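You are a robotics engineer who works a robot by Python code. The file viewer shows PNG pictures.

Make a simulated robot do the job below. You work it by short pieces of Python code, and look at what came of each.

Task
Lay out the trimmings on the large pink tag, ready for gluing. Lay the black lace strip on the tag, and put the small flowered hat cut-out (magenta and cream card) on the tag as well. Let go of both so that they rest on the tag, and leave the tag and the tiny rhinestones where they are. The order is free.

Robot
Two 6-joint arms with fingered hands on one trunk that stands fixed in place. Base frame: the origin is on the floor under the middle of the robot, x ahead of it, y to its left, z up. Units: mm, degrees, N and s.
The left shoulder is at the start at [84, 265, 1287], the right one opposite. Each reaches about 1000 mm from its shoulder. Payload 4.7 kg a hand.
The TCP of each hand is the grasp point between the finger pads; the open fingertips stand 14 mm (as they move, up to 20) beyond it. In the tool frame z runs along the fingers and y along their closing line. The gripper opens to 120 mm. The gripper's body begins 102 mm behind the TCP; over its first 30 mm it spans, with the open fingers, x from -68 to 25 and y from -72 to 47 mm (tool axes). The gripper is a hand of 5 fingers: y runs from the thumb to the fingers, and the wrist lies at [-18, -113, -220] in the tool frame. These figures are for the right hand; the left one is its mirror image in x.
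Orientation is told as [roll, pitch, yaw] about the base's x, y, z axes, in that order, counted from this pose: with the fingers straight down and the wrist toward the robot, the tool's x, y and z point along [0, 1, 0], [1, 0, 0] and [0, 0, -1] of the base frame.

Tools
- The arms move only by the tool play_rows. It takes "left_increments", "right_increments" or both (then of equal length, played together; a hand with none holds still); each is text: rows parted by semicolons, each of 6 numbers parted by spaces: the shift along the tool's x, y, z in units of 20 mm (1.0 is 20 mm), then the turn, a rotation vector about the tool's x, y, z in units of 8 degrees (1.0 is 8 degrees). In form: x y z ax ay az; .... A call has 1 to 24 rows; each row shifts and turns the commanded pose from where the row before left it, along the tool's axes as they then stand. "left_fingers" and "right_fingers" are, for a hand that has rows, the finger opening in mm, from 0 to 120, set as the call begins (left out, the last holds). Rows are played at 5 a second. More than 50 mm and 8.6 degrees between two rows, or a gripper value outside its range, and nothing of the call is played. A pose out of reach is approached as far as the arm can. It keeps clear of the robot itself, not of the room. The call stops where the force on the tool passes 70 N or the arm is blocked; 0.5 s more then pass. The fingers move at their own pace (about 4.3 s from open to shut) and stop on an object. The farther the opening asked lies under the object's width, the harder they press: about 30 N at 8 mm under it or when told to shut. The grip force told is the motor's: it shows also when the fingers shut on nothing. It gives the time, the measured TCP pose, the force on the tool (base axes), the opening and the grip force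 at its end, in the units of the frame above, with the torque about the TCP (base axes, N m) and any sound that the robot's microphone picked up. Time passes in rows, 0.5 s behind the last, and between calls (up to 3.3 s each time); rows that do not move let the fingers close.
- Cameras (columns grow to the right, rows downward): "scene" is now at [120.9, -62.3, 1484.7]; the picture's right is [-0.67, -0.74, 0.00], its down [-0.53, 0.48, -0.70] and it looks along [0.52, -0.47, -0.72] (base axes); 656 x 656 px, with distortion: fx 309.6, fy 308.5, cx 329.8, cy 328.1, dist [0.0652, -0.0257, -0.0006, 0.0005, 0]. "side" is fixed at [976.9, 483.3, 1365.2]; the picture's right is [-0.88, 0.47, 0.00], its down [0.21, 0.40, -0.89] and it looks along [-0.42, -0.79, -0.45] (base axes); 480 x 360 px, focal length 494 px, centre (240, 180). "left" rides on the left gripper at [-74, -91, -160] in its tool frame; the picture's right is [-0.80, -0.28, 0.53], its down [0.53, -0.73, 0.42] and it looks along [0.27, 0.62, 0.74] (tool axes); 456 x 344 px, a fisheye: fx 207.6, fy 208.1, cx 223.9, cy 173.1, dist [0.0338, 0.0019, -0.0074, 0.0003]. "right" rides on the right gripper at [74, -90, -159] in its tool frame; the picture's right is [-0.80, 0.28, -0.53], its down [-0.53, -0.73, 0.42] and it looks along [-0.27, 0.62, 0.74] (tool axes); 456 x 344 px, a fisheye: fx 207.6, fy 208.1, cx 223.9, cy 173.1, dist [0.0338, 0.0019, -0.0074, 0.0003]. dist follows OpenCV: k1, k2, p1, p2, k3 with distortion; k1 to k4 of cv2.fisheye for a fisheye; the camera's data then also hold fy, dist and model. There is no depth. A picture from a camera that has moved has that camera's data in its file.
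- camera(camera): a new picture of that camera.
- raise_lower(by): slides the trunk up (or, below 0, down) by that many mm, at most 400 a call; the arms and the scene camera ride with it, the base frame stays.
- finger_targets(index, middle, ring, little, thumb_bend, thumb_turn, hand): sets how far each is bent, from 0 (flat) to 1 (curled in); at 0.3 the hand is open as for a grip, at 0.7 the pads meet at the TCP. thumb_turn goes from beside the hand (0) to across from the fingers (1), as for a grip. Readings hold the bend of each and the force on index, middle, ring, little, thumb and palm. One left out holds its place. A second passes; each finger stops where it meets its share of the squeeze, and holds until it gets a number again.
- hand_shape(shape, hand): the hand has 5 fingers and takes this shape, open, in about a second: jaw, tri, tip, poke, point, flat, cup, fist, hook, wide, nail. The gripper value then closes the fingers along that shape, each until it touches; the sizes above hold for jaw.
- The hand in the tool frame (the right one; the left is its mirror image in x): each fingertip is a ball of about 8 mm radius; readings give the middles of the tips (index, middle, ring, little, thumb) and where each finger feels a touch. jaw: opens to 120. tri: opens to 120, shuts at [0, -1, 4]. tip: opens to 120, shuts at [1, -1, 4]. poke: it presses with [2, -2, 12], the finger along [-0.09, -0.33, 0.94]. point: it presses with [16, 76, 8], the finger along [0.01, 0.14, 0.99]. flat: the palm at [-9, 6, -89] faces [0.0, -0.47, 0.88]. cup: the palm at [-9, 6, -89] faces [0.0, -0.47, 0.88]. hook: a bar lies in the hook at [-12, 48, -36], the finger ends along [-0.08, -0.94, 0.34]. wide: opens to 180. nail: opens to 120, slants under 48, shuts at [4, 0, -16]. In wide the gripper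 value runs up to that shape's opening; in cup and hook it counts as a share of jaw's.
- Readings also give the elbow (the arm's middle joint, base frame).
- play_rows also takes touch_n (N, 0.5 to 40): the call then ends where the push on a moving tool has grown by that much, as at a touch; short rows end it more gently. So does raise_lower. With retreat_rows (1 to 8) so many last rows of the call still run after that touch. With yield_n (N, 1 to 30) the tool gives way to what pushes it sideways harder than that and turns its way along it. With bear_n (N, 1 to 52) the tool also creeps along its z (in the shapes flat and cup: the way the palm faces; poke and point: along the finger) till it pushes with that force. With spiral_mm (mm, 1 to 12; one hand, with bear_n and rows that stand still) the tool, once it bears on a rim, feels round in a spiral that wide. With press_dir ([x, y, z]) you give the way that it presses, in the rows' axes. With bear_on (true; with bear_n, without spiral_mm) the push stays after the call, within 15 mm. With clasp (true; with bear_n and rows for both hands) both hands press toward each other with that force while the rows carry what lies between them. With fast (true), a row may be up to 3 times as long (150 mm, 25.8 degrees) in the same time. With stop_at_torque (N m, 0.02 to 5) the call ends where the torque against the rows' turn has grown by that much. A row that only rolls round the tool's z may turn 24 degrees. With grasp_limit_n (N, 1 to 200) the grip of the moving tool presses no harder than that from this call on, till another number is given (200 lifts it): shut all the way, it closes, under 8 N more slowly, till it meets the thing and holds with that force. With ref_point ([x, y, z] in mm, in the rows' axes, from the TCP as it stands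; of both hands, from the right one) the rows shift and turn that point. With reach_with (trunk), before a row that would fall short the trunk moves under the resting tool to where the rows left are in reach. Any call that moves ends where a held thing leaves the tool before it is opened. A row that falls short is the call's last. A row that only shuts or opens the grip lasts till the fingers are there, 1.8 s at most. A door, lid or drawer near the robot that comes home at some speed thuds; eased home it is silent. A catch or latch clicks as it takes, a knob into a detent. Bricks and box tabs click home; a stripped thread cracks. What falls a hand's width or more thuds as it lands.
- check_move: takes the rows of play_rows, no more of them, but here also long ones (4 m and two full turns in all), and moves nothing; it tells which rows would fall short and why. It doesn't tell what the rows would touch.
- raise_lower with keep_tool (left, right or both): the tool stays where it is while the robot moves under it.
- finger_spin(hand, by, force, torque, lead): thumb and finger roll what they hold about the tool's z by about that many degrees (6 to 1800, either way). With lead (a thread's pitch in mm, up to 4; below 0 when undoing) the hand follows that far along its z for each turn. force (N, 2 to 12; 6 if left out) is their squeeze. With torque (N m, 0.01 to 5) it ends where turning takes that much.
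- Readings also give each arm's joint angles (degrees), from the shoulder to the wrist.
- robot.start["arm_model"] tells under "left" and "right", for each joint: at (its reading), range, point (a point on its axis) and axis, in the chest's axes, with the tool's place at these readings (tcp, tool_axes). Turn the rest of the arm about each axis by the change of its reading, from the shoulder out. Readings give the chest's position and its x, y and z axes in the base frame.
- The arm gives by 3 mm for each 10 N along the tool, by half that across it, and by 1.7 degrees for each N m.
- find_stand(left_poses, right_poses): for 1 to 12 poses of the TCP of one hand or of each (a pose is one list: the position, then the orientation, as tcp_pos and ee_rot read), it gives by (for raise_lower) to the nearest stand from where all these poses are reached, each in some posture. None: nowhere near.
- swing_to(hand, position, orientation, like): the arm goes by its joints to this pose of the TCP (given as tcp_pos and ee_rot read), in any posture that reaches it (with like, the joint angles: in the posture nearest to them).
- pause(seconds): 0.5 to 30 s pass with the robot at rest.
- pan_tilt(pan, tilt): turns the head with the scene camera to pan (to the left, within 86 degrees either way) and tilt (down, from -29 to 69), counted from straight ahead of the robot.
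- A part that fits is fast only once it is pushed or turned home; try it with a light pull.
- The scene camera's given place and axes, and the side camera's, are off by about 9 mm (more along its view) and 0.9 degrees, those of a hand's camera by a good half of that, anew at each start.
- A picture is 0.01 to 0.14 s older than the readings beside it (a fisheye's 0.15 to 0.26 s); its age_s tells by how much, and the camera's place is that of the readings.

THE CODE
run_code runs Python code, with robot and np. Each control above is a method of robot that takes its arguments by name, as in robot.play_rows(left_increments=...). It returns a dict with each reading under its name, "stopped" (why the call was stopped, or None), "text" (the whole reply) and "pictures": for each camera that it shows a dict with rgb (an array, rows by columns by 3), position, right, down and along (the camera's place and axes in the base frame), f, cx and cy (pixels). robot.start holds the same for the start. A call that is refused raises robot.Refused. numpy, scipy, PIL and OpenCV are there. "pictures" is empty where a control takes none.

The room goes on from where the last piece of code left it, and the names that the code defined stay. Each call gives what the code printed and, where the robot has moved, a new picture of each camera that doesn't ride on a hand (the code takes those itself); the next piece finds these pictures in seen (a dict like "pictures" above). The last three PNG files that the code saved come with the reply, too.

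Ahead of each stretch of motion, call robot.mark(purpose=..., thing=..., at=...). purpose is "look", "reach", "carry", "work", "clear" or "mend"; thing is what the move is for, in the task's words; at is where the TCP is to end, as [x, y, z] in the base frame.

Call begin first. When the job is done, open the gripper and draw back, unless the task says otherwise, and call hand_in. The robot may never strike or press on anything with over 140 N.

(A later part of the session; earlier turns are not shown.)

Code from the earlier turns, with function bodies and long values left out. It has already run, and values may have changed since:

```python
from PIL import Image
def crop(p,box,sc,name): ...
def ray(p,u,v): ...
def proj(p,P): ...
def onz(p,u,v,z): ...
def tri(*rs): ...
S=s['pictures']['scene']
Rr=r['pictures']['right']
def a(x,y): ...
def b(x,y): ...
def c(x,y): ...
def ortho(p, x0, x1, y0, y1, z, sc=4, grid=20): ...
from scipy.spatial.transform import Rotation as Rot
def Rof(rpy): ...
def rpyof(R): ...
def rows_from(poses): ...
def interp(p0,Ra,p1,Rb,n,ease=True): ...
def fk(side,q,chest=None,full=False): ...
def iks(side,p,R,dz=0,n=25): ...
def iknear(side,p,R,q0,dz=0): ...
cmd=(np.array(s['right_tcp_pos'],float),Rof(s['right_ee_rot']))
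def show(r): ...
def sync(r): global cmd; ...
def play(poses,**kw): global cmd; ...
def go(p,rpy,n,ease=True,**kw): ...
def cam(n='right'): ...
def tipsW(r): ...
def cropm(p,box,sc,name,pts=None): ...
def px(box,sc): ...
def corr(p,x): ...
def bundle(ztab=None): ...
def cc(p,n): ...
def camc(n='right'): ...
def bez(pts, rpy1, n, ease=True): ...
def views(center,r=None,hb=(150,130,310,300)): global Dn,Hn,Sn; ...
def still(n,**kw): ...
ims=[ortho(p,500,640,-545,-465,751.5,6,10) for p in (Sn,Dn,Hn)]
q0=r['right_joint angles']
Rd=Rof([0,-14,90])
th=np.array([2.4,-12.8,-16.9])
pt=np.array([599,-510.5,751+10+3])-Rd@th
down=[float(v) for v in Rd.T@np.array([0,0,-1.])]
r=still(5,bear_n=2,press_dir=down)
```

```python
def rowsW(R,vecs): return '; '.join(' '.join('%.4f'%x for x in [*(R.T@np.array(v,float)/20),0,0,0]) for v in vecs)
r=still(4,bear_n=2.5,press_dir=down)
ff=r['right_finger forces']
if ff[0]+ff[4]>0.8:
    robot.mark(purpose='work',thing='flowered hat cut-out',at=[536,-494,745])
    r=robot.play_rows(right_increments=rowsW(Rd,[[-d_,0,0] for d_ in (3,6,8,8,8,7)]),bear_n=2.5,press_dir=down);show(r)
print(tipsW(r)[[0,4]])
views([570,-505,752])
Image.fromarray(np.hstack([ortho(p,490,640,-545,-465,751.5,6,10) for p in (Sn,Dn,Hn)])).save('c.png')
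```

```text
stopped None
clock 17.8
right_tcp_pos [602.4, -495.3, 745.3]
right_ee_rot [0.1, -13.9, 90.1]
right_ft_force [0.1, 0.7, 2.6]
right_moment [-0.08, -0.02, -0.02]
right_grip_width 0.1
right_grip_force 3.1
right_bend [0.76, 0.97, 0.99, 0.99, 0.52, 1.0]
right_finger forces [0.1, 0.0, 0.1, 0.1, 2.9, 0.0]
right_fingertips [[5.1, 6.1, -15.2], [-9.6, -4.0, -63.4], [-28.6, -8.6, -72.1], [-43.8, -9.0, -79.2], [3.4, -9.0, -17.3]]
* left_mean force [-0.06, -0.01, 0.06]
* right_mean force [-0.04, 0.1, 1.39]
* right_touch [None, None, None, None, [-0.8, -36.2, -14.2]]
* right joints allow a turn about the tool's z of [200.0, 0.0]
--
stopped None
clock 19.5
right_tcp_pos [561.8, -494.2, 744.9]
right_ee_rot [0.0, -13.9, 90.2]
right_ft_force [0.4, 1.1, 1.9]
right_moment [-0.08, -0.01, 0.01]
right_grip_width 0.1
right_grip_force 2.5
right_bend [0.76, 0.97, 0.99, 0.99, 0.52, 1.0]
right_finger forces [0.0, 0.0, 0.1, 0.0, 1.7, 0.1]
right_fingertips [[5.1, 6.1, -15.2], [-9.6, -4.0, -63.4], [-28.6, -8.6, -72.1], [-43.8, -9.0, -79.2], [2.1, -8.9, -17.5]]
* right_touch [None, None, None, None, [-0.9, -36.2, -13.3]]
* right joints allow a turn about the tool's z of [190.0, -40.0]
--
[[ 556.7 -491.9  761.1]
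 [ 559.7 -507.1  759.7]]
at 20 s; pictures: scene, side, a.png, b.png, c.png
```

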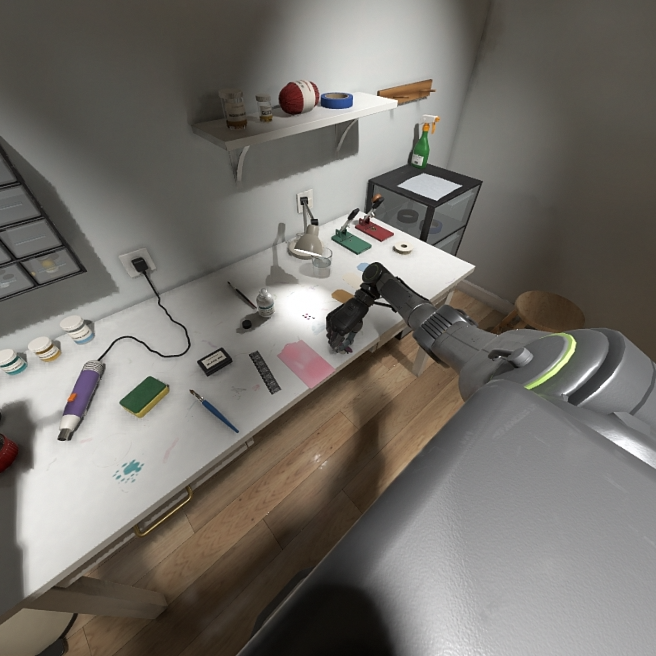

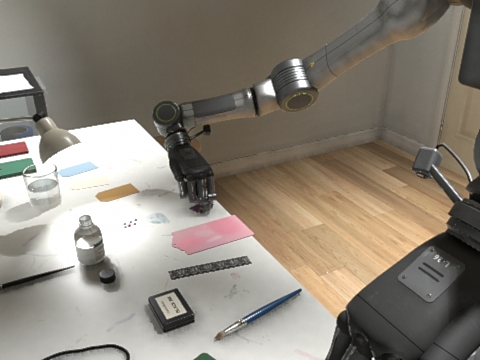

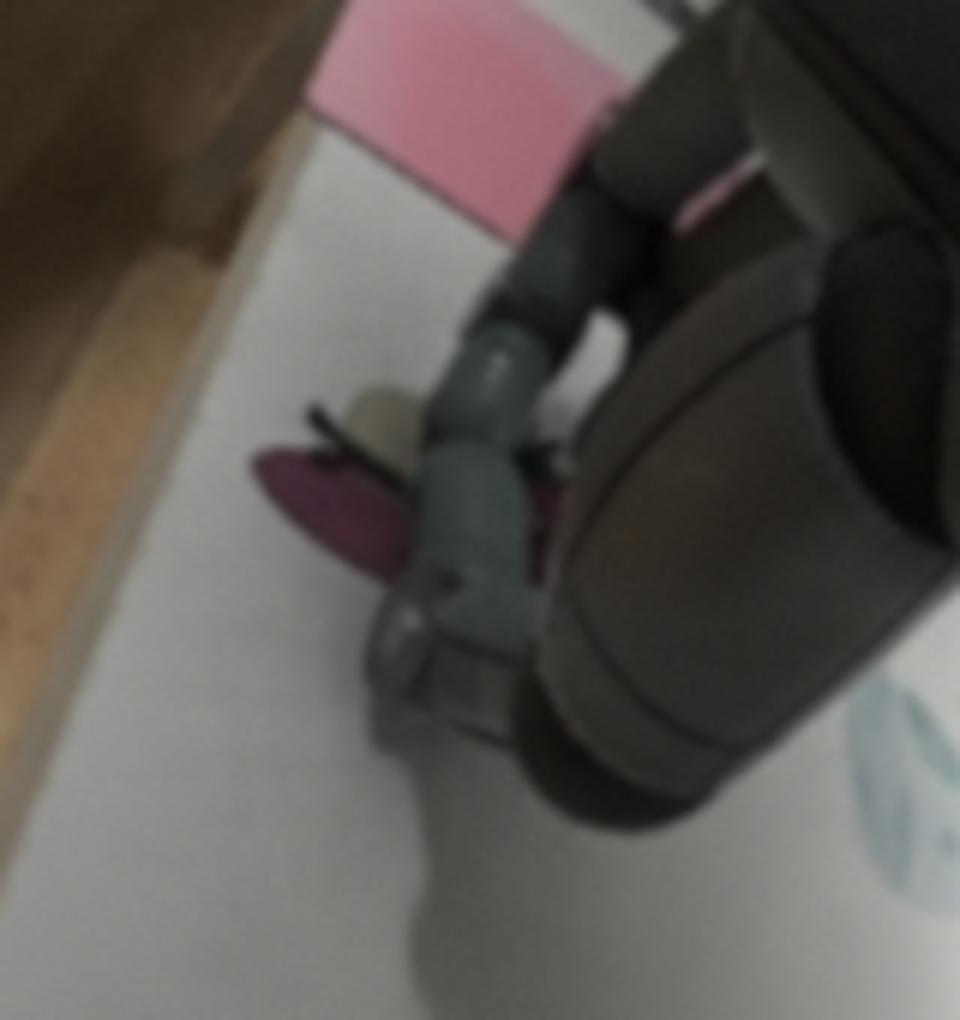

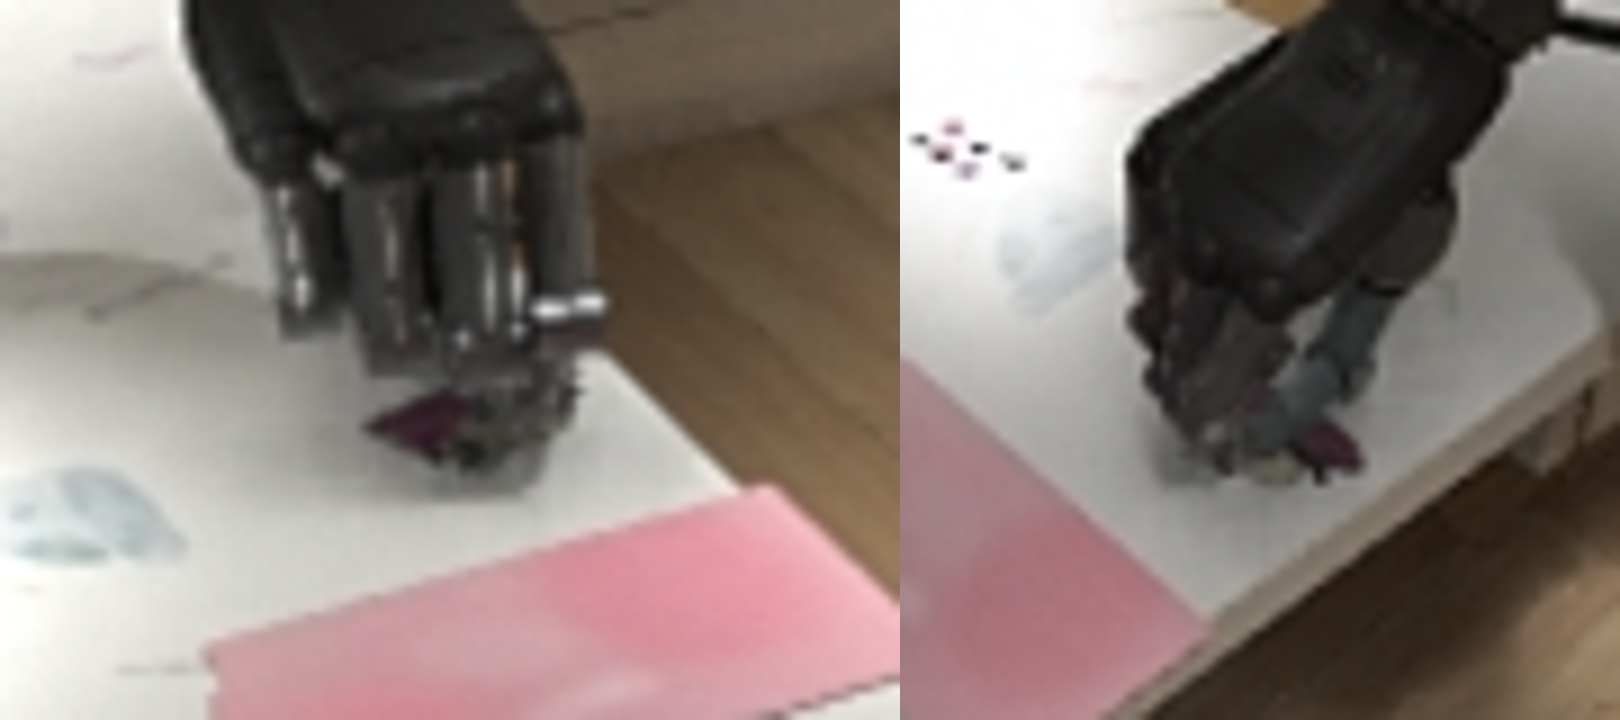

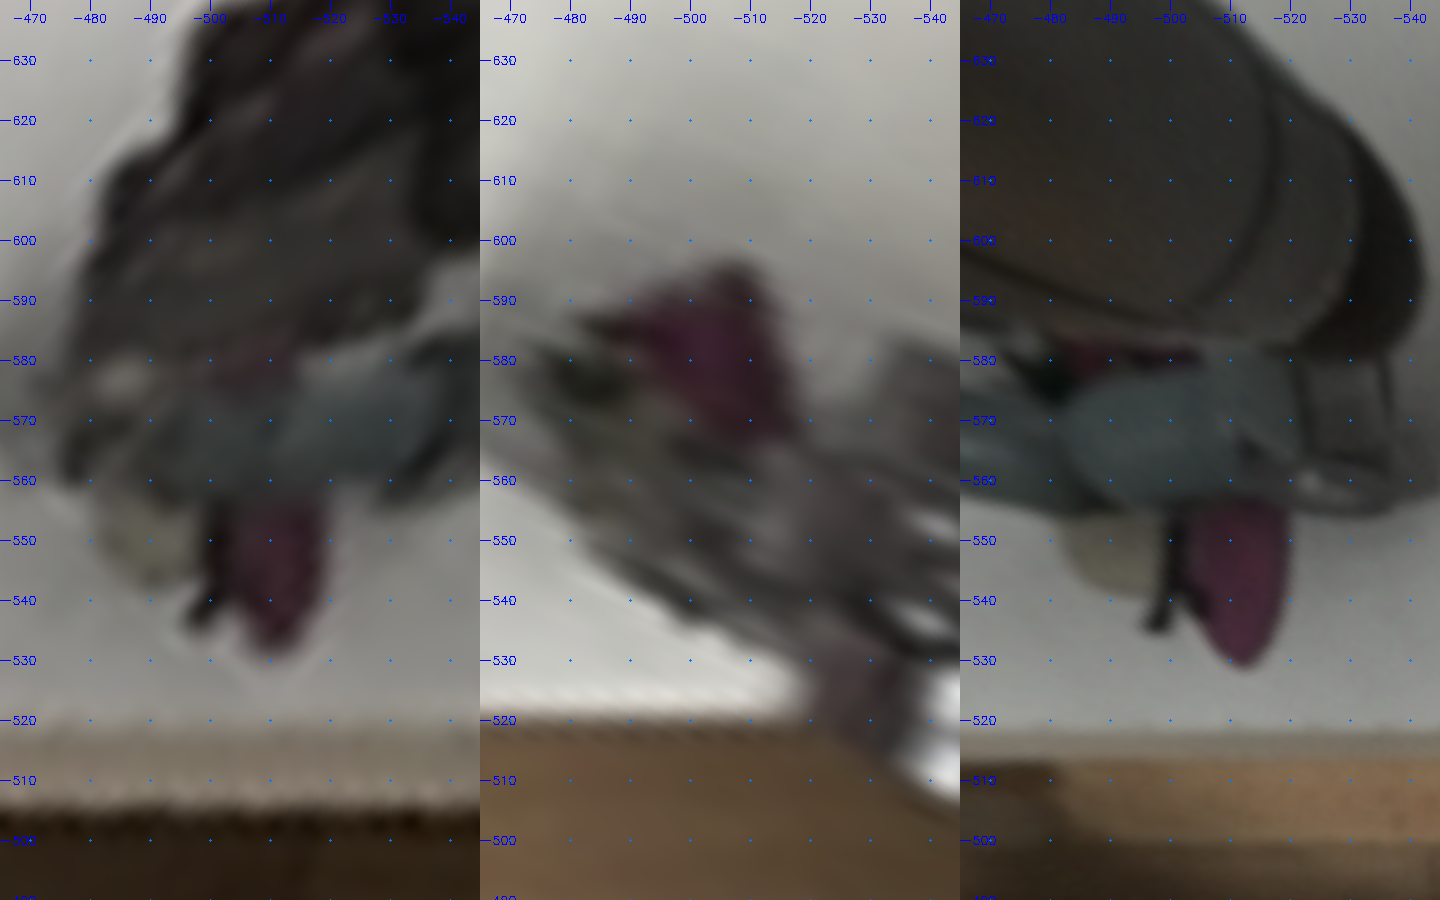

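```python
pc=np.array(r['right_tcp_pos'])+Rd@np.array([3,-9,-17.4])
P=[(pc,Rd)];x=0
for d_,pit in zip((2,5,7,7,6,4),(-12.5,-11,-11,-11,-11,-11)):
    x-=d_;P.append((pc+[x,0,0],Rof([0,pit,90])))
r=robot.play_rows(right_increments=rows_from(P),bear_n=2,press_dir=down,ref_point=[3,-9,-17.4]);show(r)
print(tipsW(r)[[0,4]])
views([530,-505,752])
Image.fromarray(np.hstack([ortho(p,480,600,-545,-465,751.5,7,10) for p in (Sn,Dn,Hn)])).save('c.png')
```

```text
stopped None
clock 21.4
right_tcp_pos [531.3, -495.1, 744.6]
right_ee_rot [0.2, -10.9, 90.2]
right_ft_force [1.1, 0.2, 2.7]
right_moment [-0.03, 0.02, -0.03]
right_grip_width 0.1
right_grip_force 2.8
right_bend [0.76, 0.97, 0.99, 0.99, 0.52, 1.0]
right_finger forces [0.0, 0.0, 0.0, 0.0, 0.0, 0.0]
right_fingertips [[4.9, 5.2, -15.1], [-9.6, -4.0, -63.4], [-28.6, -8.6, -72.1], [-43.8, -9.0, -79.2], [2.1, -8.9, -17.5]]
* right joints allow a turn about the tool's z of [190.0, -30.0]
--
[[ 526.4 -492.9  760.4]
 [ 529.3 -507.2  760.1]]
at 21 s; pictures: scene, side, a.png, b.png, c.png
```

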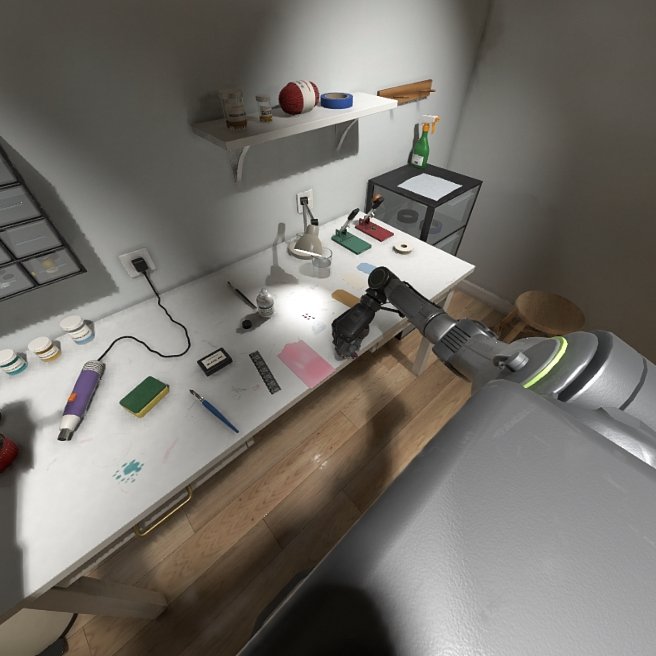

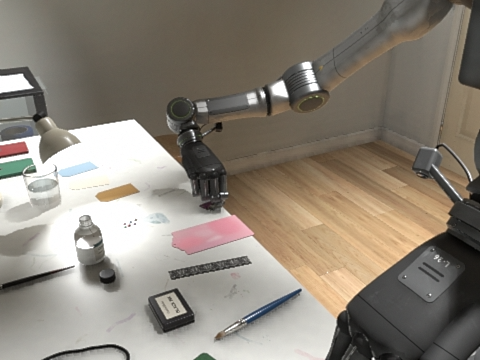

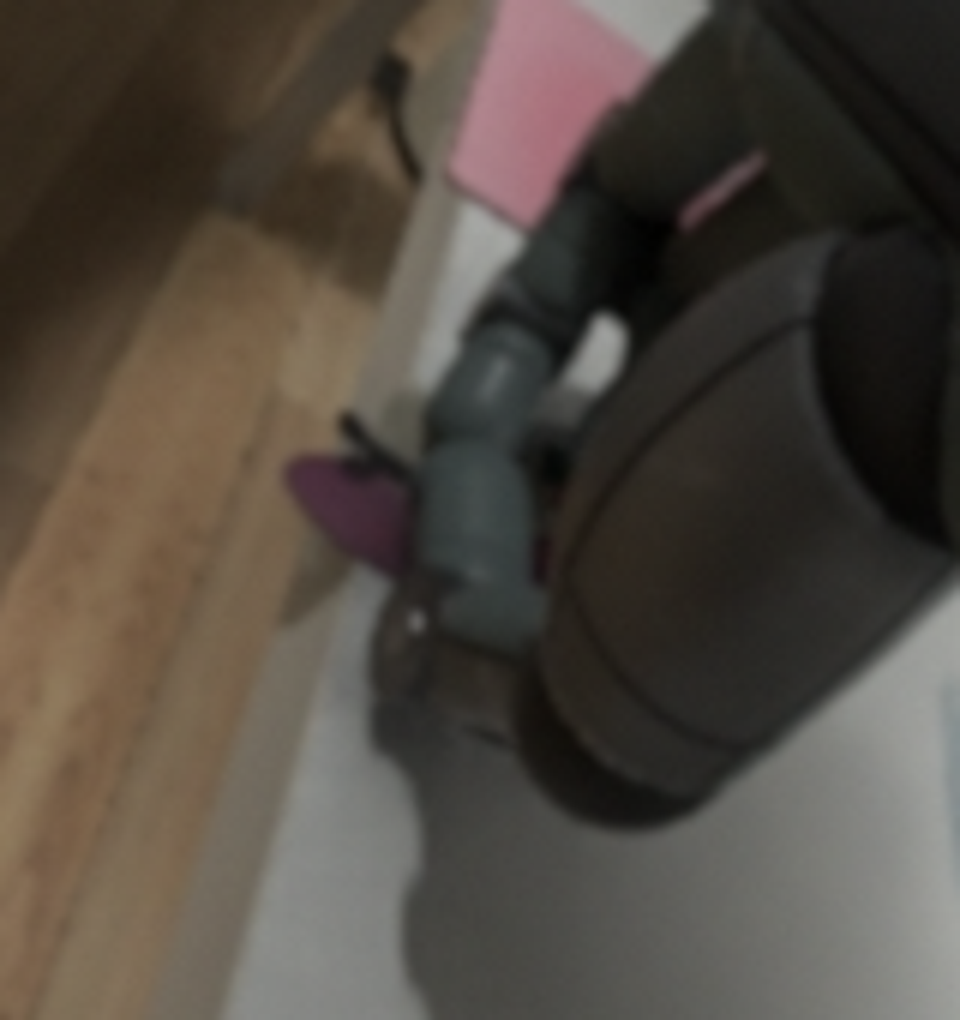

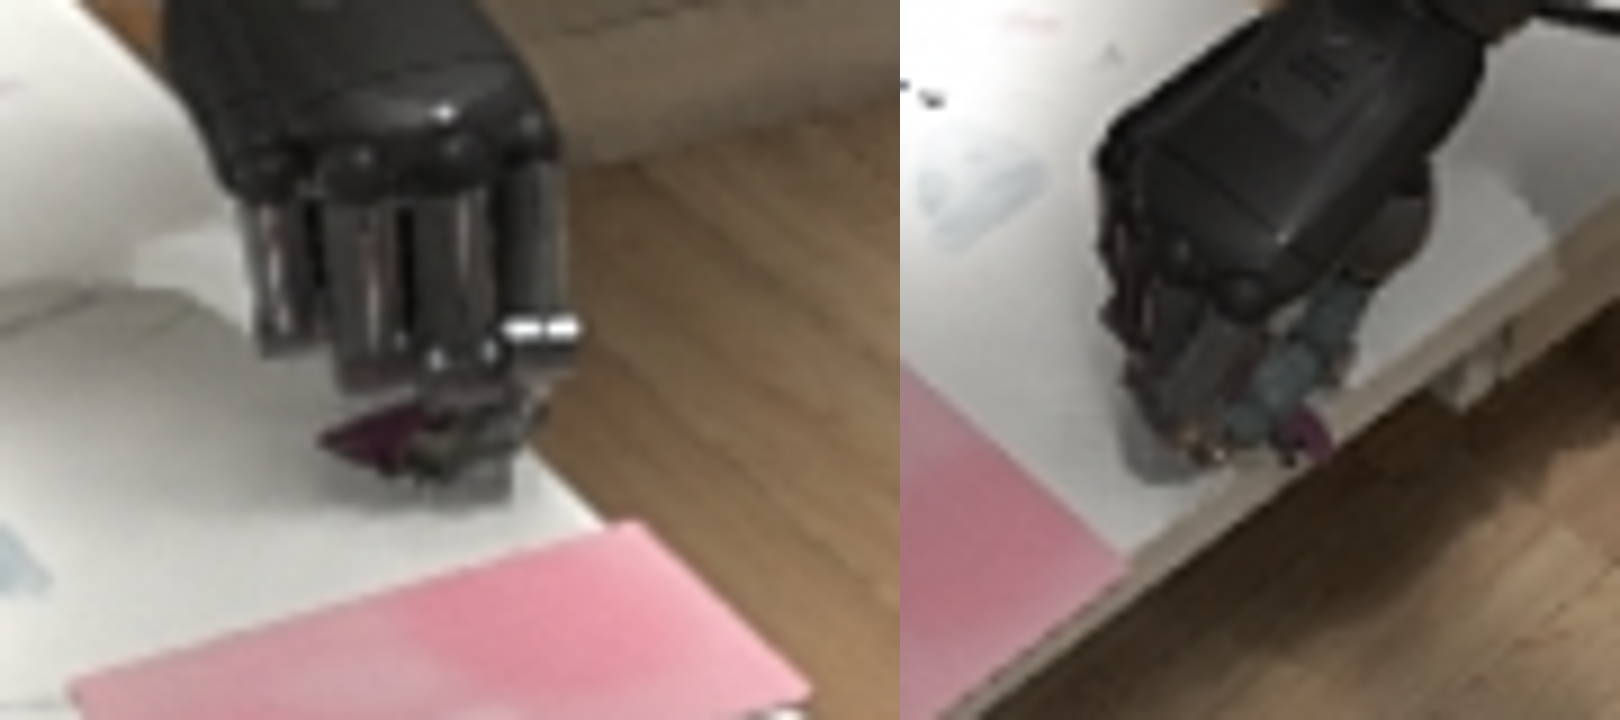

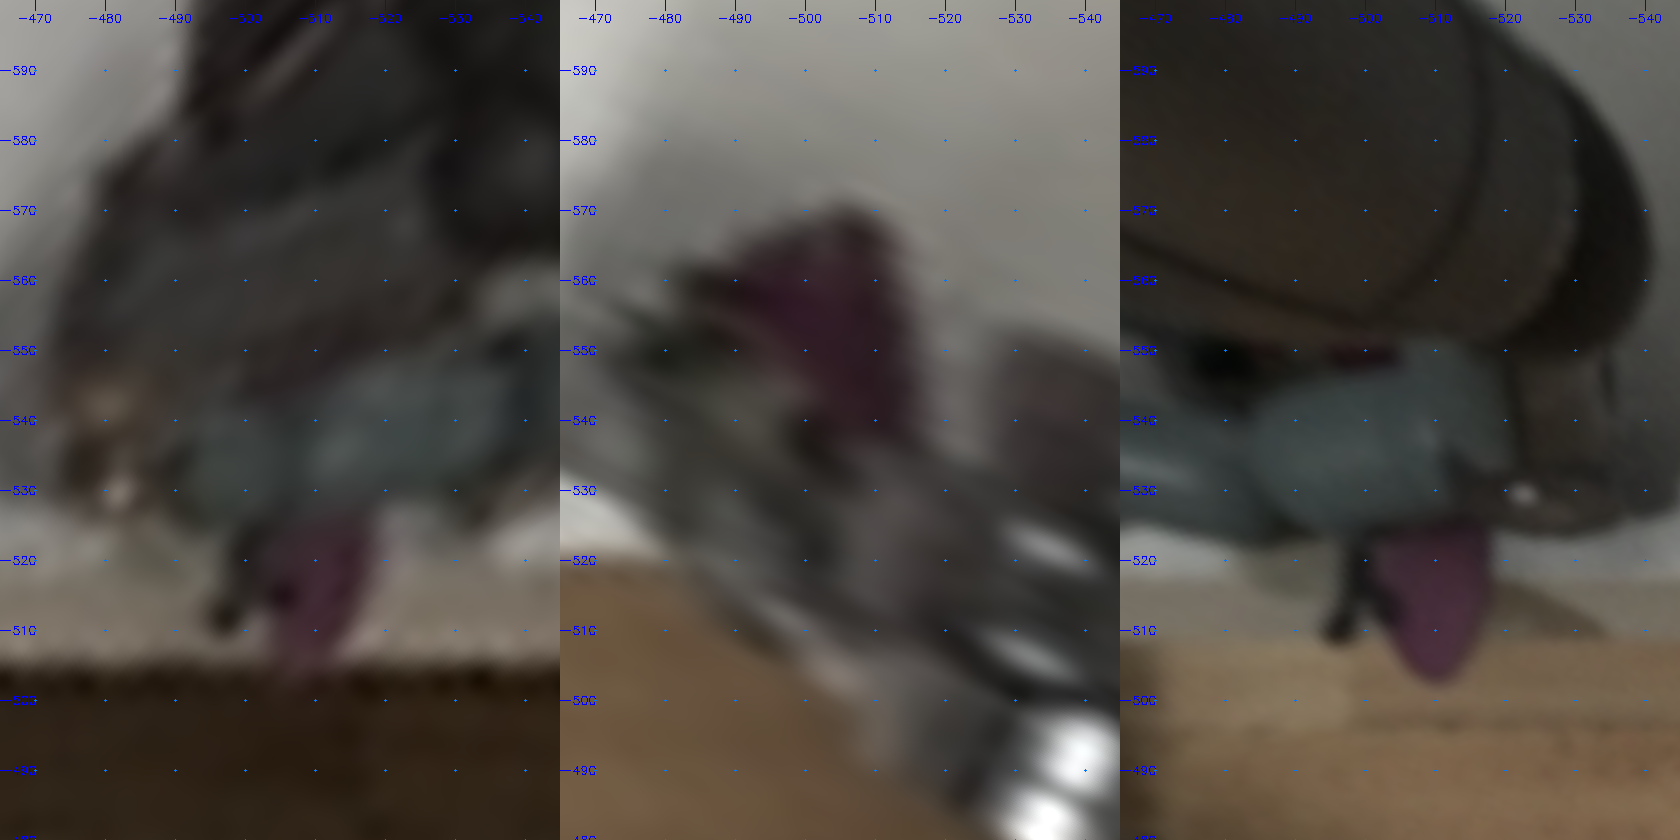

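```python
Rd=Rof([0,-11,90])
P=[(pc,Rd)];x=0
for d_,pit in zip((2.2,2.2,1.8),(-12,-12,-12)):
    x-=d_;P.append((pc+[x,0,0],Rof([0,pit,90])))
r=robot.play_rows(right_increments=rows_from(P),bear_n=2,press_dir=down,ref_point=[3,-9,-17.4]);show(r)
print(tipsW(r)[[0,4]])
views([530,-505,752])
Image.fromarray(np.hstack([ortho(p,480,600,-545,-465,751.5,7,10) for p in (Sn,Dn,Hn)])).save('c.png')
q0=r['right_joint angles'];print(q0,r['chest position'])
for dz in (0,-100):
 for yaw in (20,30,40,50):
  for pit in (-60,-70,-80):
    q=q0;mx=0
    for p,R in interp([525,-500,770],Rof([0,-12,90]),[505,-512,752],Rof([0,pit,yaw]),8):
        qn,cst,el=iknear('right',p,R,q,dz);mx=max(mx,np.abs(qn-q).max());q=qn
    print(dz,yaw,pit,q,round(cst,1),el,round(mx))
for yaw in (0,20,40):
  for tilt in (0,20,45):
    R2=Rot.from_euler('y',tilt,degrees=True).as_matrix()@Rot.from_euler('z',yaw,degrees=True).as_matrix()@np.array([[0,-1,0],[0,0,-1],[1,0,0.]]).T
    q=q0;mx=0
    for p,R in interp([525,-500,770],Rof([0,-12,90]),[505,-512,752],R2,12):
        qn,cst,el=iknear('right',p,R,q,0);mx=max(mx,np.abs(qn-q).max());q=qn
    print('opt2',yaw,tilt,q,round(cst,1),el,round(mx))
```

```text
stopped None
clock 22.4
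right_tcp_pos [525.0, -495.5, 744.4]
right_ee_rot [-0.2, -12.1, 90.2]
right_ft_force [0.0, -0.1, 2.2]
right_moment [-0.04, 0.02, 0.0]
right_grip_width 0.1
right_grip_force 3.2
right_bend [0.76, 0.97, 0.99, 0.99, 0.52, 1.0]
right_finger forces [0.0, 0.0, 0.0, 0.0, 0.0, 0.0]
right_fingertips [[4.9, 5.2, -15.1], [-9.6, -4.0, -63.4], [-28.6, -8.6, -72.1], [-43.8, -9.0, -79.2], [2.1, -8.9, -17.5]]
* right joints allow a turn about the tool's z of [190.0, -30.0]
--
[[ 520.  -493.6  760.2]
 [ 522.9 -507.9  759.6]]
[19.1, 42.2, 0.0, 58.1, 88.0, -97.6, -105.0] [5.2, -0.6, 1281.6]
0 20 -60 [ -10.8   36.4    0.    70.   164.   -48.3 -131.3] 84.8 [  21.3 -520.2  939.2] 12
0 20 -70 [  -5.3   35.3    0.    57.5  164.   -63.8 -133.9] 669.6 [  61.5 -514.2  931.7] 13
0 20 -80 [  18.2   32.     0.     2.   164.  -108.1 -144.6] 836.5 [ 235.6 -484.1  949.6] 34
0 30 -60 [  -6.4   37.5    0.    60.4  161.   -61.6 -128.3] 0.0 [  53.9 -527.5  941.8] 11
0 30 -70 [  -0.2   35.1    0.    45.3  164.   -77.8 -132.9] 54.1 [ 100.2 -513.2  932.2] 12
0 30 -80 [  18.3   32.2    0.     2.   164.  -109.9 -140.5] 70.2 [ 236.6 -485.6  951. ] 27
0 40 -60 [   0.    38.9    0.    49.1  154.3  -75.5 -124.2] 0.0 [ 101.8 -535.4  949.1] 10
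0 40 -70 [   7.4   35.9    0.    30.4  159.   -92.1 -130.4] 0.0 [ 156.  -515.3  942.8] 11
0 40 -80 [  15.8   33.4    0.     9.8  161.9 -107.7 -135.2] 78.3 [ 217.7 -495.1  948.9] 21
0 50 -60 [   9.3   39.5    0.    32.9  146.6  -91.7 -123.7] 0.0 [ 168.4 -535.9  962.3] 9
0 50 -70 [  18.4   37.     0.     9.8  148.8 -107.5 -131.5] 48.1 [ 233.7 -515.1  971. ] 15
0 50 -80 [  17.3   35.2    0.     9.8  155.5 -110.  -131.7] 435.6 [ 227.3 -504.8  960. ] 21
-100 20 -60 [ -16.2   46.     0.    90.6  164.   -32.1 -121.3] 370.1 [ -10.4 -572.4  891.2] 16
-100 20 -70 [ -12.6   43.9    0.    82.9  164.   -43.6 -123.9] 1425.9 [  12.9 -562.7  876.4] 16
-100 20 -80 [  -7.    41.6    0.    70.5  164.   -60.7 -128.1] 2959.2 [  51.6 -551.   861.2] 16
-100 30 -60 [ -13.    46.6    0.    81.8  164.   -47.2 -120.4] 42.3 [  12.  -576.6  890.6] 16
-100 30 -70 [  -8.3   43.9    0.    72.3  164.   -59.7 -122.7] 540.2 [  43.  -563.8  873.6] 16
-100 30 -80 [  -1.3   41.1    0.    57.6  164.   -77.1 -126.2] 1445.5 [  92.4 -548.1  859. ] 16
-100 40 -60 [  -8.5   47.1    0.    73.3  160.5  -60.6 -116.7] 0.0 [  43.4 -580.4  890.5] 16
-100 40 -70 [  -4.2   43.6    0.    63.4  164.   -72.4 -120.9] 49.2 [  71.6 -562.4  871.2] 16
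-100 40 -80 [   3.7   40.5    0.    47.   164.   -89.4 -123.6] 416.9 [ 128.6 -543.7  859.6] 16
-100 50 -60 [  -2.    47.4    0.    63.5  154.5  -74.7 -112.4] 0.0 [  88.  -581.8  891.4] 16
-100 50 -70 [   1.6   43.7    0.    53.5  160.3  -85.  -117.1] 0.0 [ 112.8 -561.8  873.6] 16
-100 50 -80 [   7.5   40.1    0.    39.6  164.   -98.2 -120.2] 5.2 [ 155.6 -539.9  862.1] 16
opt2 0 0 [ -18.2   30.4    0.   104.6   23.2  -32.9 -172. ] 38.1 [ -36.9 -479.6  924.4] 10
opt2 0 20 [ -12.3   36.1    0.   109.    31.   -61.  -171.4] 0.0 [  10.1 -518.   939.2] 8
opt2 0 45 [   0.7   37.4    0.   104.9   37.2  -94.5 -170.8] 0.0 [ 106.6 -526.9  942.9] 7
opt2 20 0 [ -18.6   34.8    0.   109.2   28.3  -39.5 -172. ] 2758.4 [ -36.8 -507.3  942.3] 13
opt2 20 20 [ -12.3   41.7    0.   110.5   43.   -62.8 -172. ] 1754.0 [  13.6 -550.8  965.2] 10
opt2 20 45 [  -0.3   43.7    0.   103.    54.8  -89.7 -172. ] 1037.8 [  99.2 -562.6  972.8] 9
opt2 40 0 [ -18.6   41.     0.   114.    36.4  -46.6 -172. ] 9507.9 [ -32.1 -544.1  970.1] 15
opt2 40 20 [ -11.5   45.7    0.   112.3   51.6  -66.2 -172. ] 7291.6 [  21.6 -572.6  984.9] 13
opt2 40 45 [   0.2   46.4    0.   102.    65.6  -89.9 -172. ] 5147.6 [ 102.9 -576.8  987.3] 12
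at 22 s; pictures: scene, side, a.png, b.png, c.png
```

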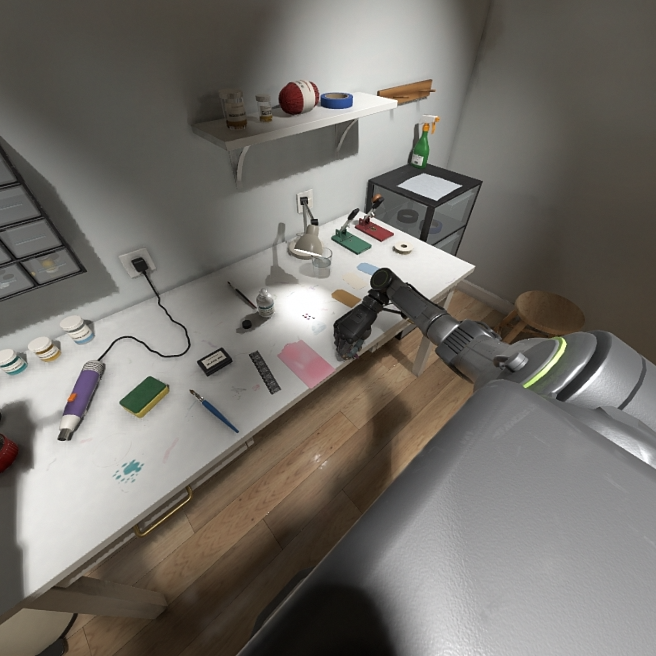

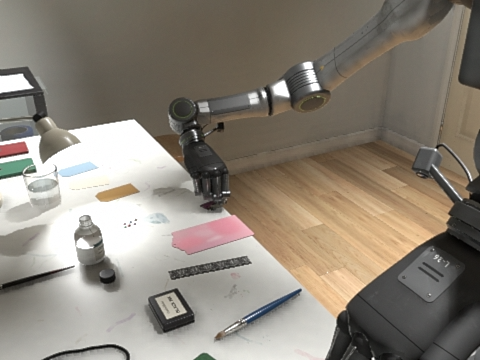

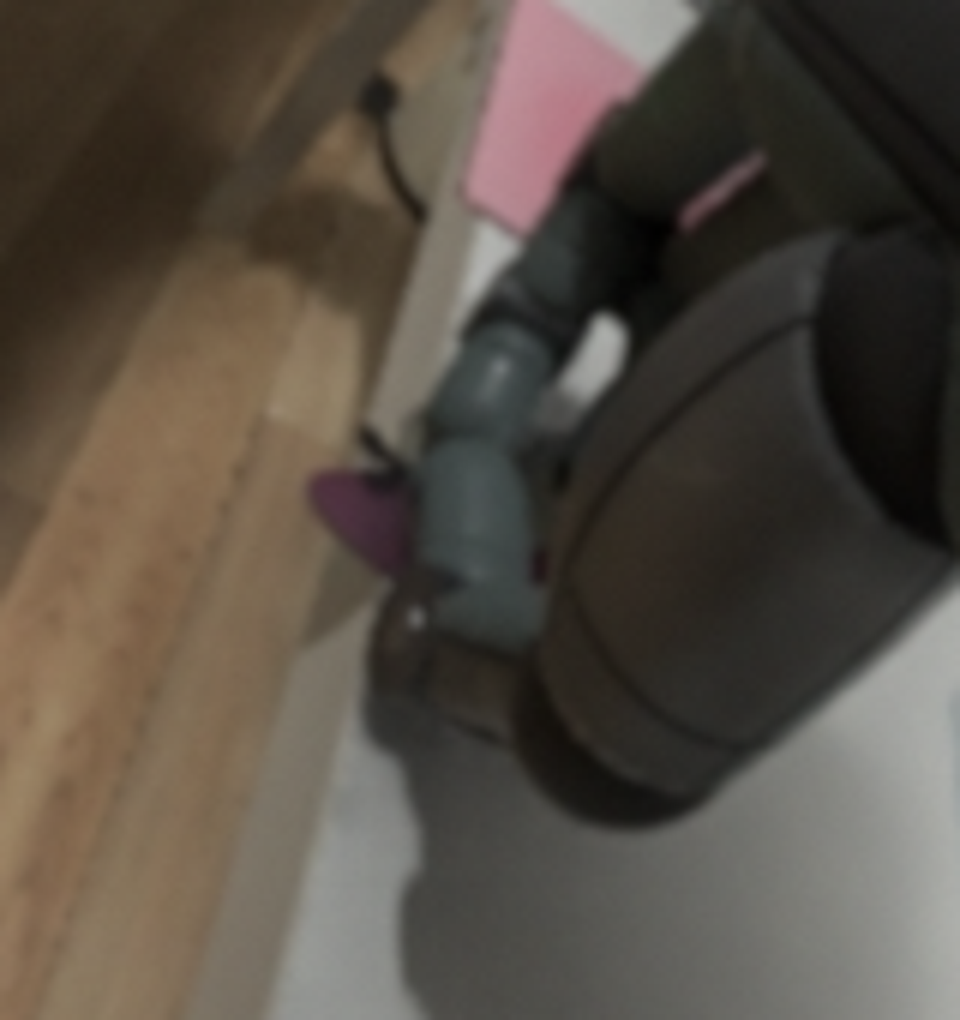

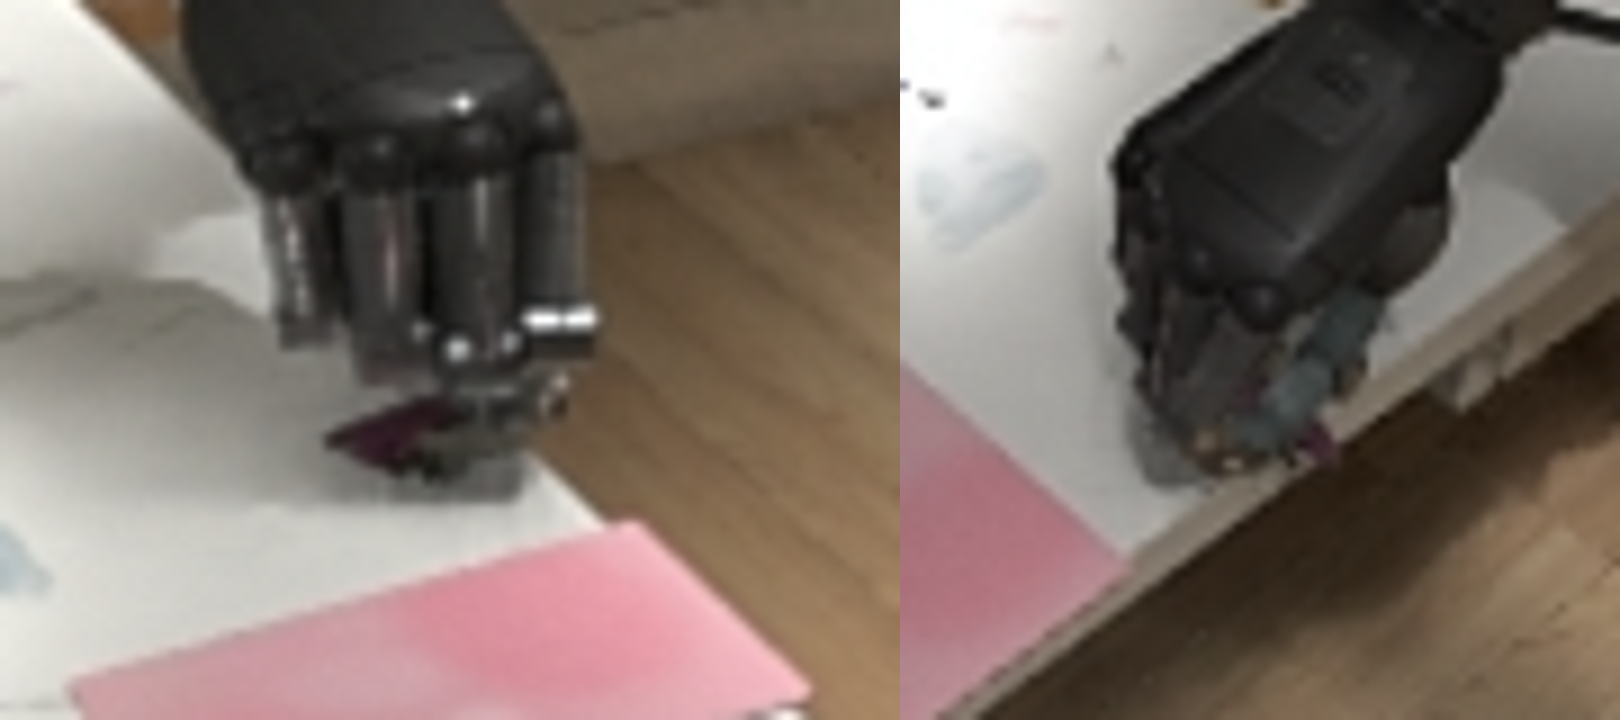

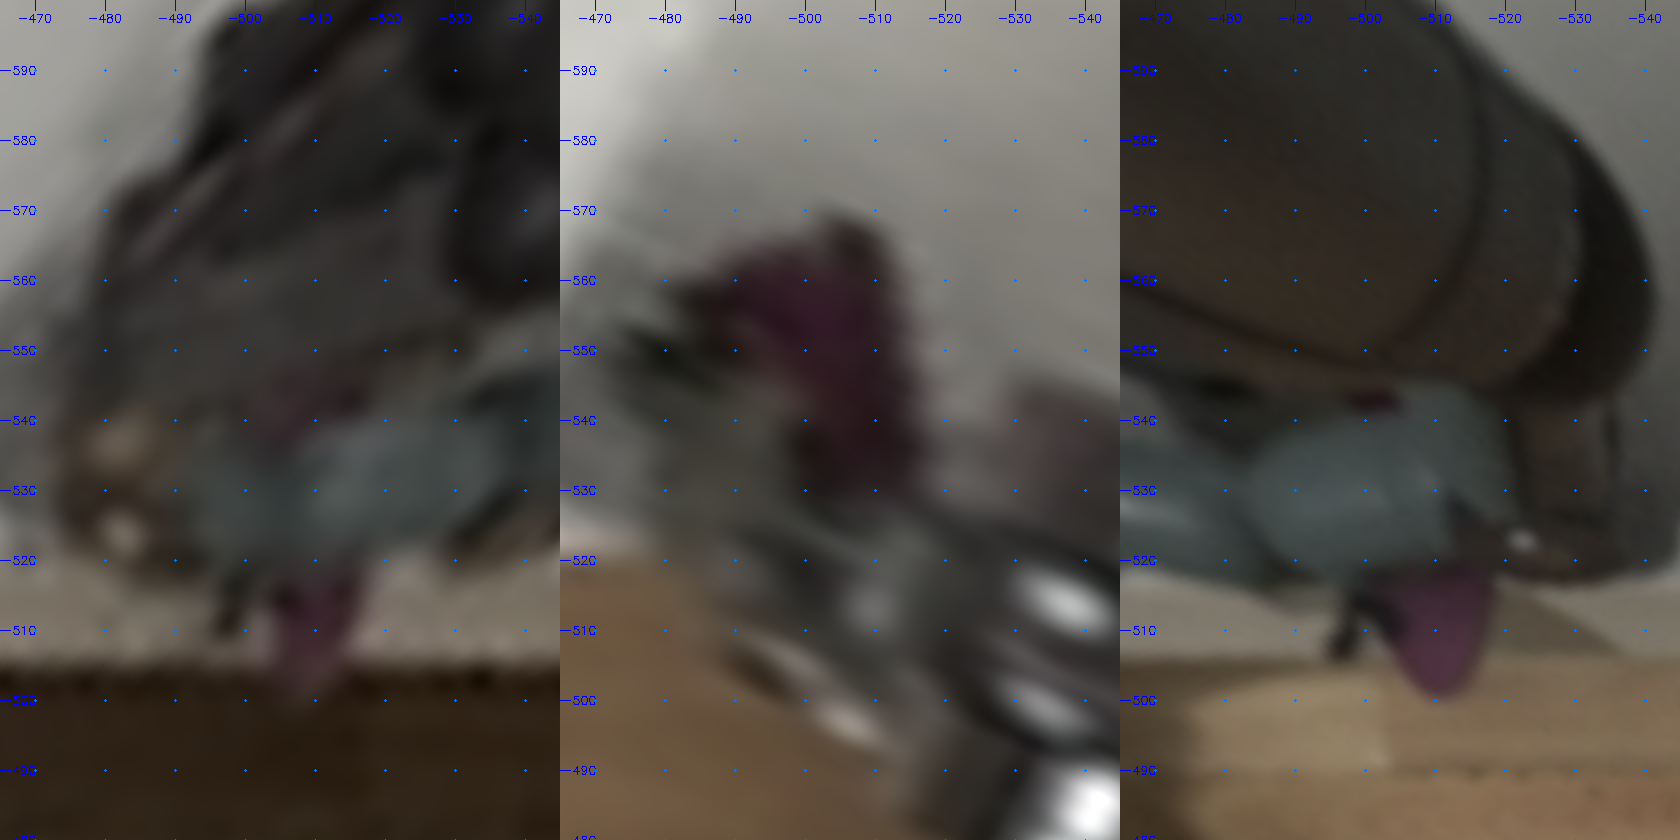

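```python
def R2of(tilt,yaw): return Rot.from_euler('y',tilt,degrees=True).as_matrix()@Rot.from_euler('z',yaw,degrees=True).as_matrix()@np.array([[0,-1,0],[0,0,-1],[1,0,0.]]).T
sync(r)
Rg=R2of(12,-12);print(rpyof(Rg))
w=Rot.from_matrix(cmd[1].T@Rg).as_rotvec();print(np.degrees(np.linalg.norm(w)))
Rt=lambda t:cmd[1]@Rot.from_rotvec(w*t).as_matrix()
P1=[cmd,(cmd[0]+[0,0,4],Rt(0)),(cmd[0]+[0,0,13],Rt(0)),(cmd[0]+[-5,0,28],Rt(.04)),(cmd[0]+[-16,-2,44],Rt(.10)),(cmd[0]+[-28,-4,54],Rt(.16)),(cmd[0]+[-35,-5,58],Rt(.2))]
c0=cmd;cmd=P1[-1]
P2=bez([[460,-508,800],[465,-510,760],[476,-510,758]],rpyof(Rg),15);cmd=c0
print(robot.check_move(right_increments=rows_from(P1+P2[1:]))['text'])
q=q0
for i,(p,R) in enumerate(P2):
    o=max(26,120-28*.2*i)/2+8
    q,cst,el=iknear('right',p,R,q)
    print(p,p+R@[0,o,4],p+R@[0,-o,4],p+R@[-50,45,-35],q,round(cst,1))
```

```text
[ 12.  78. 180.]
114.85057303544907
every row is in reach
right fingertips at the last pose, as now bent (base frame): [[458.0, -510.0, 758.0], [417.0, -485.0, 776.0], [413.0, -465.0, 780.0], [410.0, -449.0, 782.0], [460.0, -506.0, 772.0]]
[ 490.  -500.5  802.4] [ 475.1 -434.7  793.2] [ 506.5 -566.6  803.8] [ 520.7 -443.6  842. ] [   9.5   48.2    0.    88.2   82.2  -95.  -101.8] 0.0
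[ 487.  -501.3  802. ] [ 471.2 -439.   790.3] [ 504.6 -564.   806. ] [ 514.9 -442.1  840.4] [   8.5   48.4    0.    90.6   80.4  -94.5 -102.6] 0.0
[ 483.3 -502.2  801.1] [ 466.2 -444.   786. ] [ 502.4 -561.3  808.5] [ 507.1 -440.1  837.3] [   7.1   48.4    0.    93.9   77.6  -93.9 -103.9] 0.0
[ 479.2 -503.4  799.3] [ 461.  -449.7  780.4] [ 500.  -558.2  810.7] [ 498.  -437.9  832.5] [   5.4   48.3    0.    97.7   73.9  -93.1 -105.8] 0.0
[ 475.4 -504.6  796.5] [ 456.2 -456.1  773.6] [ 497.6 -554.6  812.2] [ 488.3 -435.8  825.7] [   3.5   47.8    0.   101.7   69.1  -92.2 -108.2] 0.0
[ 472.1 -505.7  792.7] [ 452.5 -462.9  765.9] [ 495.2 -550.4  812.7] [ 478.6 -434.1  816.8] [   1.4   46.8    0.   105.6   63.4  -91.2 -111.4] 0.0
[ 469.6 -506.8  788.1] [ 450.3 -470.   757.8] [ 493.1 -545.7  811.9] [ 469.5 -433.1  805.9] [  -0.9   45.3    0.   109.3   56.9  -90.  -115.3] 0.0
[ 468.  -507.7  782.8] [ 449.7 -477.2  749.7] [ 491.2 -540.6  810. ] [ 461.5 -432.9  793.7] [  -3.3   43.3    0.   112.3   49.7  -88.4 -120.2] 0.0
[ 467.4 -508.4  777.3] [ 450.7 -484.1  742.3] [ 489.6 -535.3  807. ] [ 454.8 -433.7  780.6] [  -5.8   40.9    0.   114.7   42.3  -86.1 -125.8] 0.0
[ 467.7 -509.   772.1] [ 453.1 -490.5  736.1] [ 488.3 -530.1  803.4] [ 449.6 -435.5  767.5] [  -8.2   38.3    0.   116.2   35.2  -82.8 -131.9] 0.0
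[ 468.7 -509.4  767.4] [ 456.5 -496.2  731.5] [ 487.3 -525.2  799.4] [ 446.  -438.1  755.1] [ -10.6   35.7    0.   117.    28.7  -78.7 -138.1] 0.0
[ 470.1 -509.7  763.7] [ 460.5 -501.   728.6] [ 486.5 -520.8  795.4] [ 443.7 -441.4  744. ] [ -12.7   33.4    0.   117.    23.2  -73.7 -143.9] 0.0
[ 471.7 -509.9  760.9] [ 464.7 -504.9  727.4] [ 486.  -517.1  791.7] [ 442.7 -444.9  734.8] [ -14.5   31.4    0.   116.5   18.8  -68.5 -149. ] 0.0
[ 473.4 -510.   759.2] [ 468.6 -507.7  727.8] [ 485.7 -514.2  788.3] [ 442.5 -448.4  727.5] [ -16.    30.     0.   115.8   15.5  -63.6 -153.2] 0.0
[ 474.9 -510.   758.3] [ 471.9 -509.7  729.4] [ 485.4 -512.1  785.4] [ 442.9 -451.5  722.3] [ -17.1   29.     0.   114.9   13.1  -59.3 -156.4] 0.0
[ 476. -510.  758.] [ 474.4 -510.8  731.8] [ 485.2 -510.8  782.6] [ 443.3 -453.8  718.9] [ -17.8   28.3    0.   114.3   11.5  -56.1 -158.6] 0.0
at 22 s; pictures: scene, side
```

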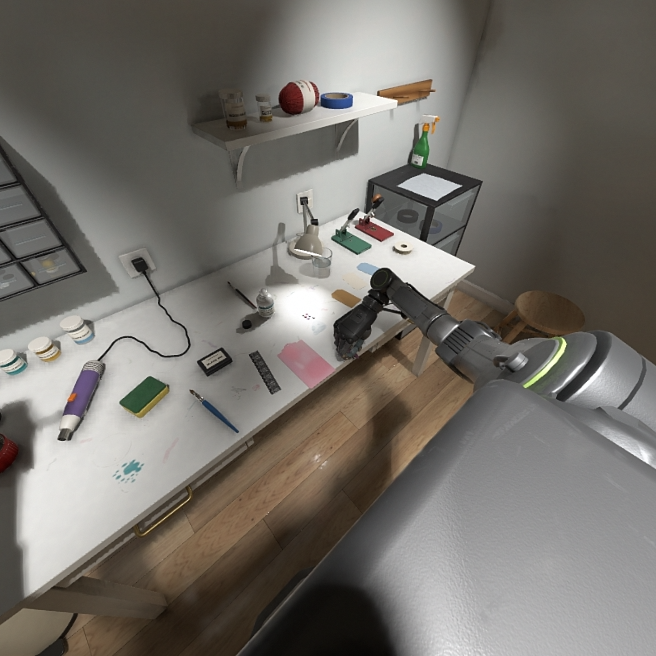

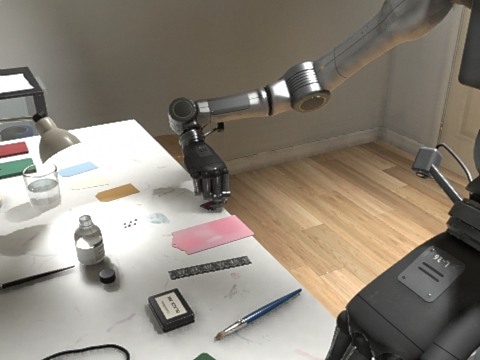

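```python
robot.mark(purpose='reach',thing='flowered hat cut-out',at=[506,-510,753])
r=play(P1)
r=robot.hand_shape(shape='tip',hand='right');show(r)
r=play(P2,right_fingers=24)
print(tipsW(r)[[0,4]])
views([520,-505,752],hb=(160,100,320,270))
Image.fromarray(np.hstack([ortho(p,470,590,-545,-465,751.5,7,10) for p in (Sn,Dn,Hn)])).save('c.png')
```

```text
stopped None
clock 25.0
right_tcp_pos [488.5, -499.0, 803.9]
right_ee_rot [-10.0, 4.4, 103.3]
right_ft_force [-0.3, 0.6, -0.6]
right_moment [0.01, 0.0, 0.01]
right_grip_width 0.1
right_grip_force 3.3
right_bend [0.76, 0.97, 0.99, 0.99, 0.52, 1.0]
right_finger forces [0.1, 0.1, 0.0, 0.0, 0.0, 0.1]
right_fingertips [[4.9, 5.2, -15.1], [-9.6, -4.0, -63.4], [-28.6, -8.6, -72.1], [-43.8, -9.0, -79.2], [2.1, -8.9, -17.5]]
* right joints allow a turn about the tool's z of [200.0, -30.0]
--
stopped None
clock 25.9
right_tcp_pos [488.6, -499.1, 803.9]
right_ee_rot [-9.9, 4.4, 103.4]
right_ft_force [0.3, 0.0, -0.5]
right_moment [-0.01, -0.01, 0.01]
right_grip_width 113.6
right_grip_force 0.0
right_bend [0.31, 0.93, 0.95, 0.97, 0.33, 0.97]
right_finger forces [0.0, 0.0, 0.0, 0.1, 0.1, 0.1]
right_fingertips [[-0.1, 66.1, 4.2], [-10.7, -4.3, -56.1], [-28.7, -8.0, -66.5], [-42.6, -8.9, -74.6], [0.8, -67.2, 3.4]]
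--
stopped None
clock 29.6
right_tcp_pos [473.6, -507.1, 759.0]
right_ee_rot [12.8, 77.9, -179.1]
right_ft_force [0.6, -0.5, 0.4]
right_moment [0.03, 0.01, 0.0]
right_grip_width 25.5
right_grip_force 0.2
right_bend [0.62, 0.93, 0.95, 0.96, 0.62, 1.0]
right_finger forces [0.0, 0.1, 0.0, 0.0, 0.1, 0.0]
right_fingertips [[-0.1, 19.7, 5.3], [-10.1, -5.7, -56.1], [-29.2, -8.4, -66.4], [-43.5, -10.0, -74.3], [-0.3, -21.3, 2.8]]
* right joints allow a turn about the tool's z of [60.0, -20.0]
--
[[ 474.6 -508.2  738.6]
 [ 480.8 -507.3  779.2]]
at 30 s; pictures: scene, side, a.png, b.png, c.png
```

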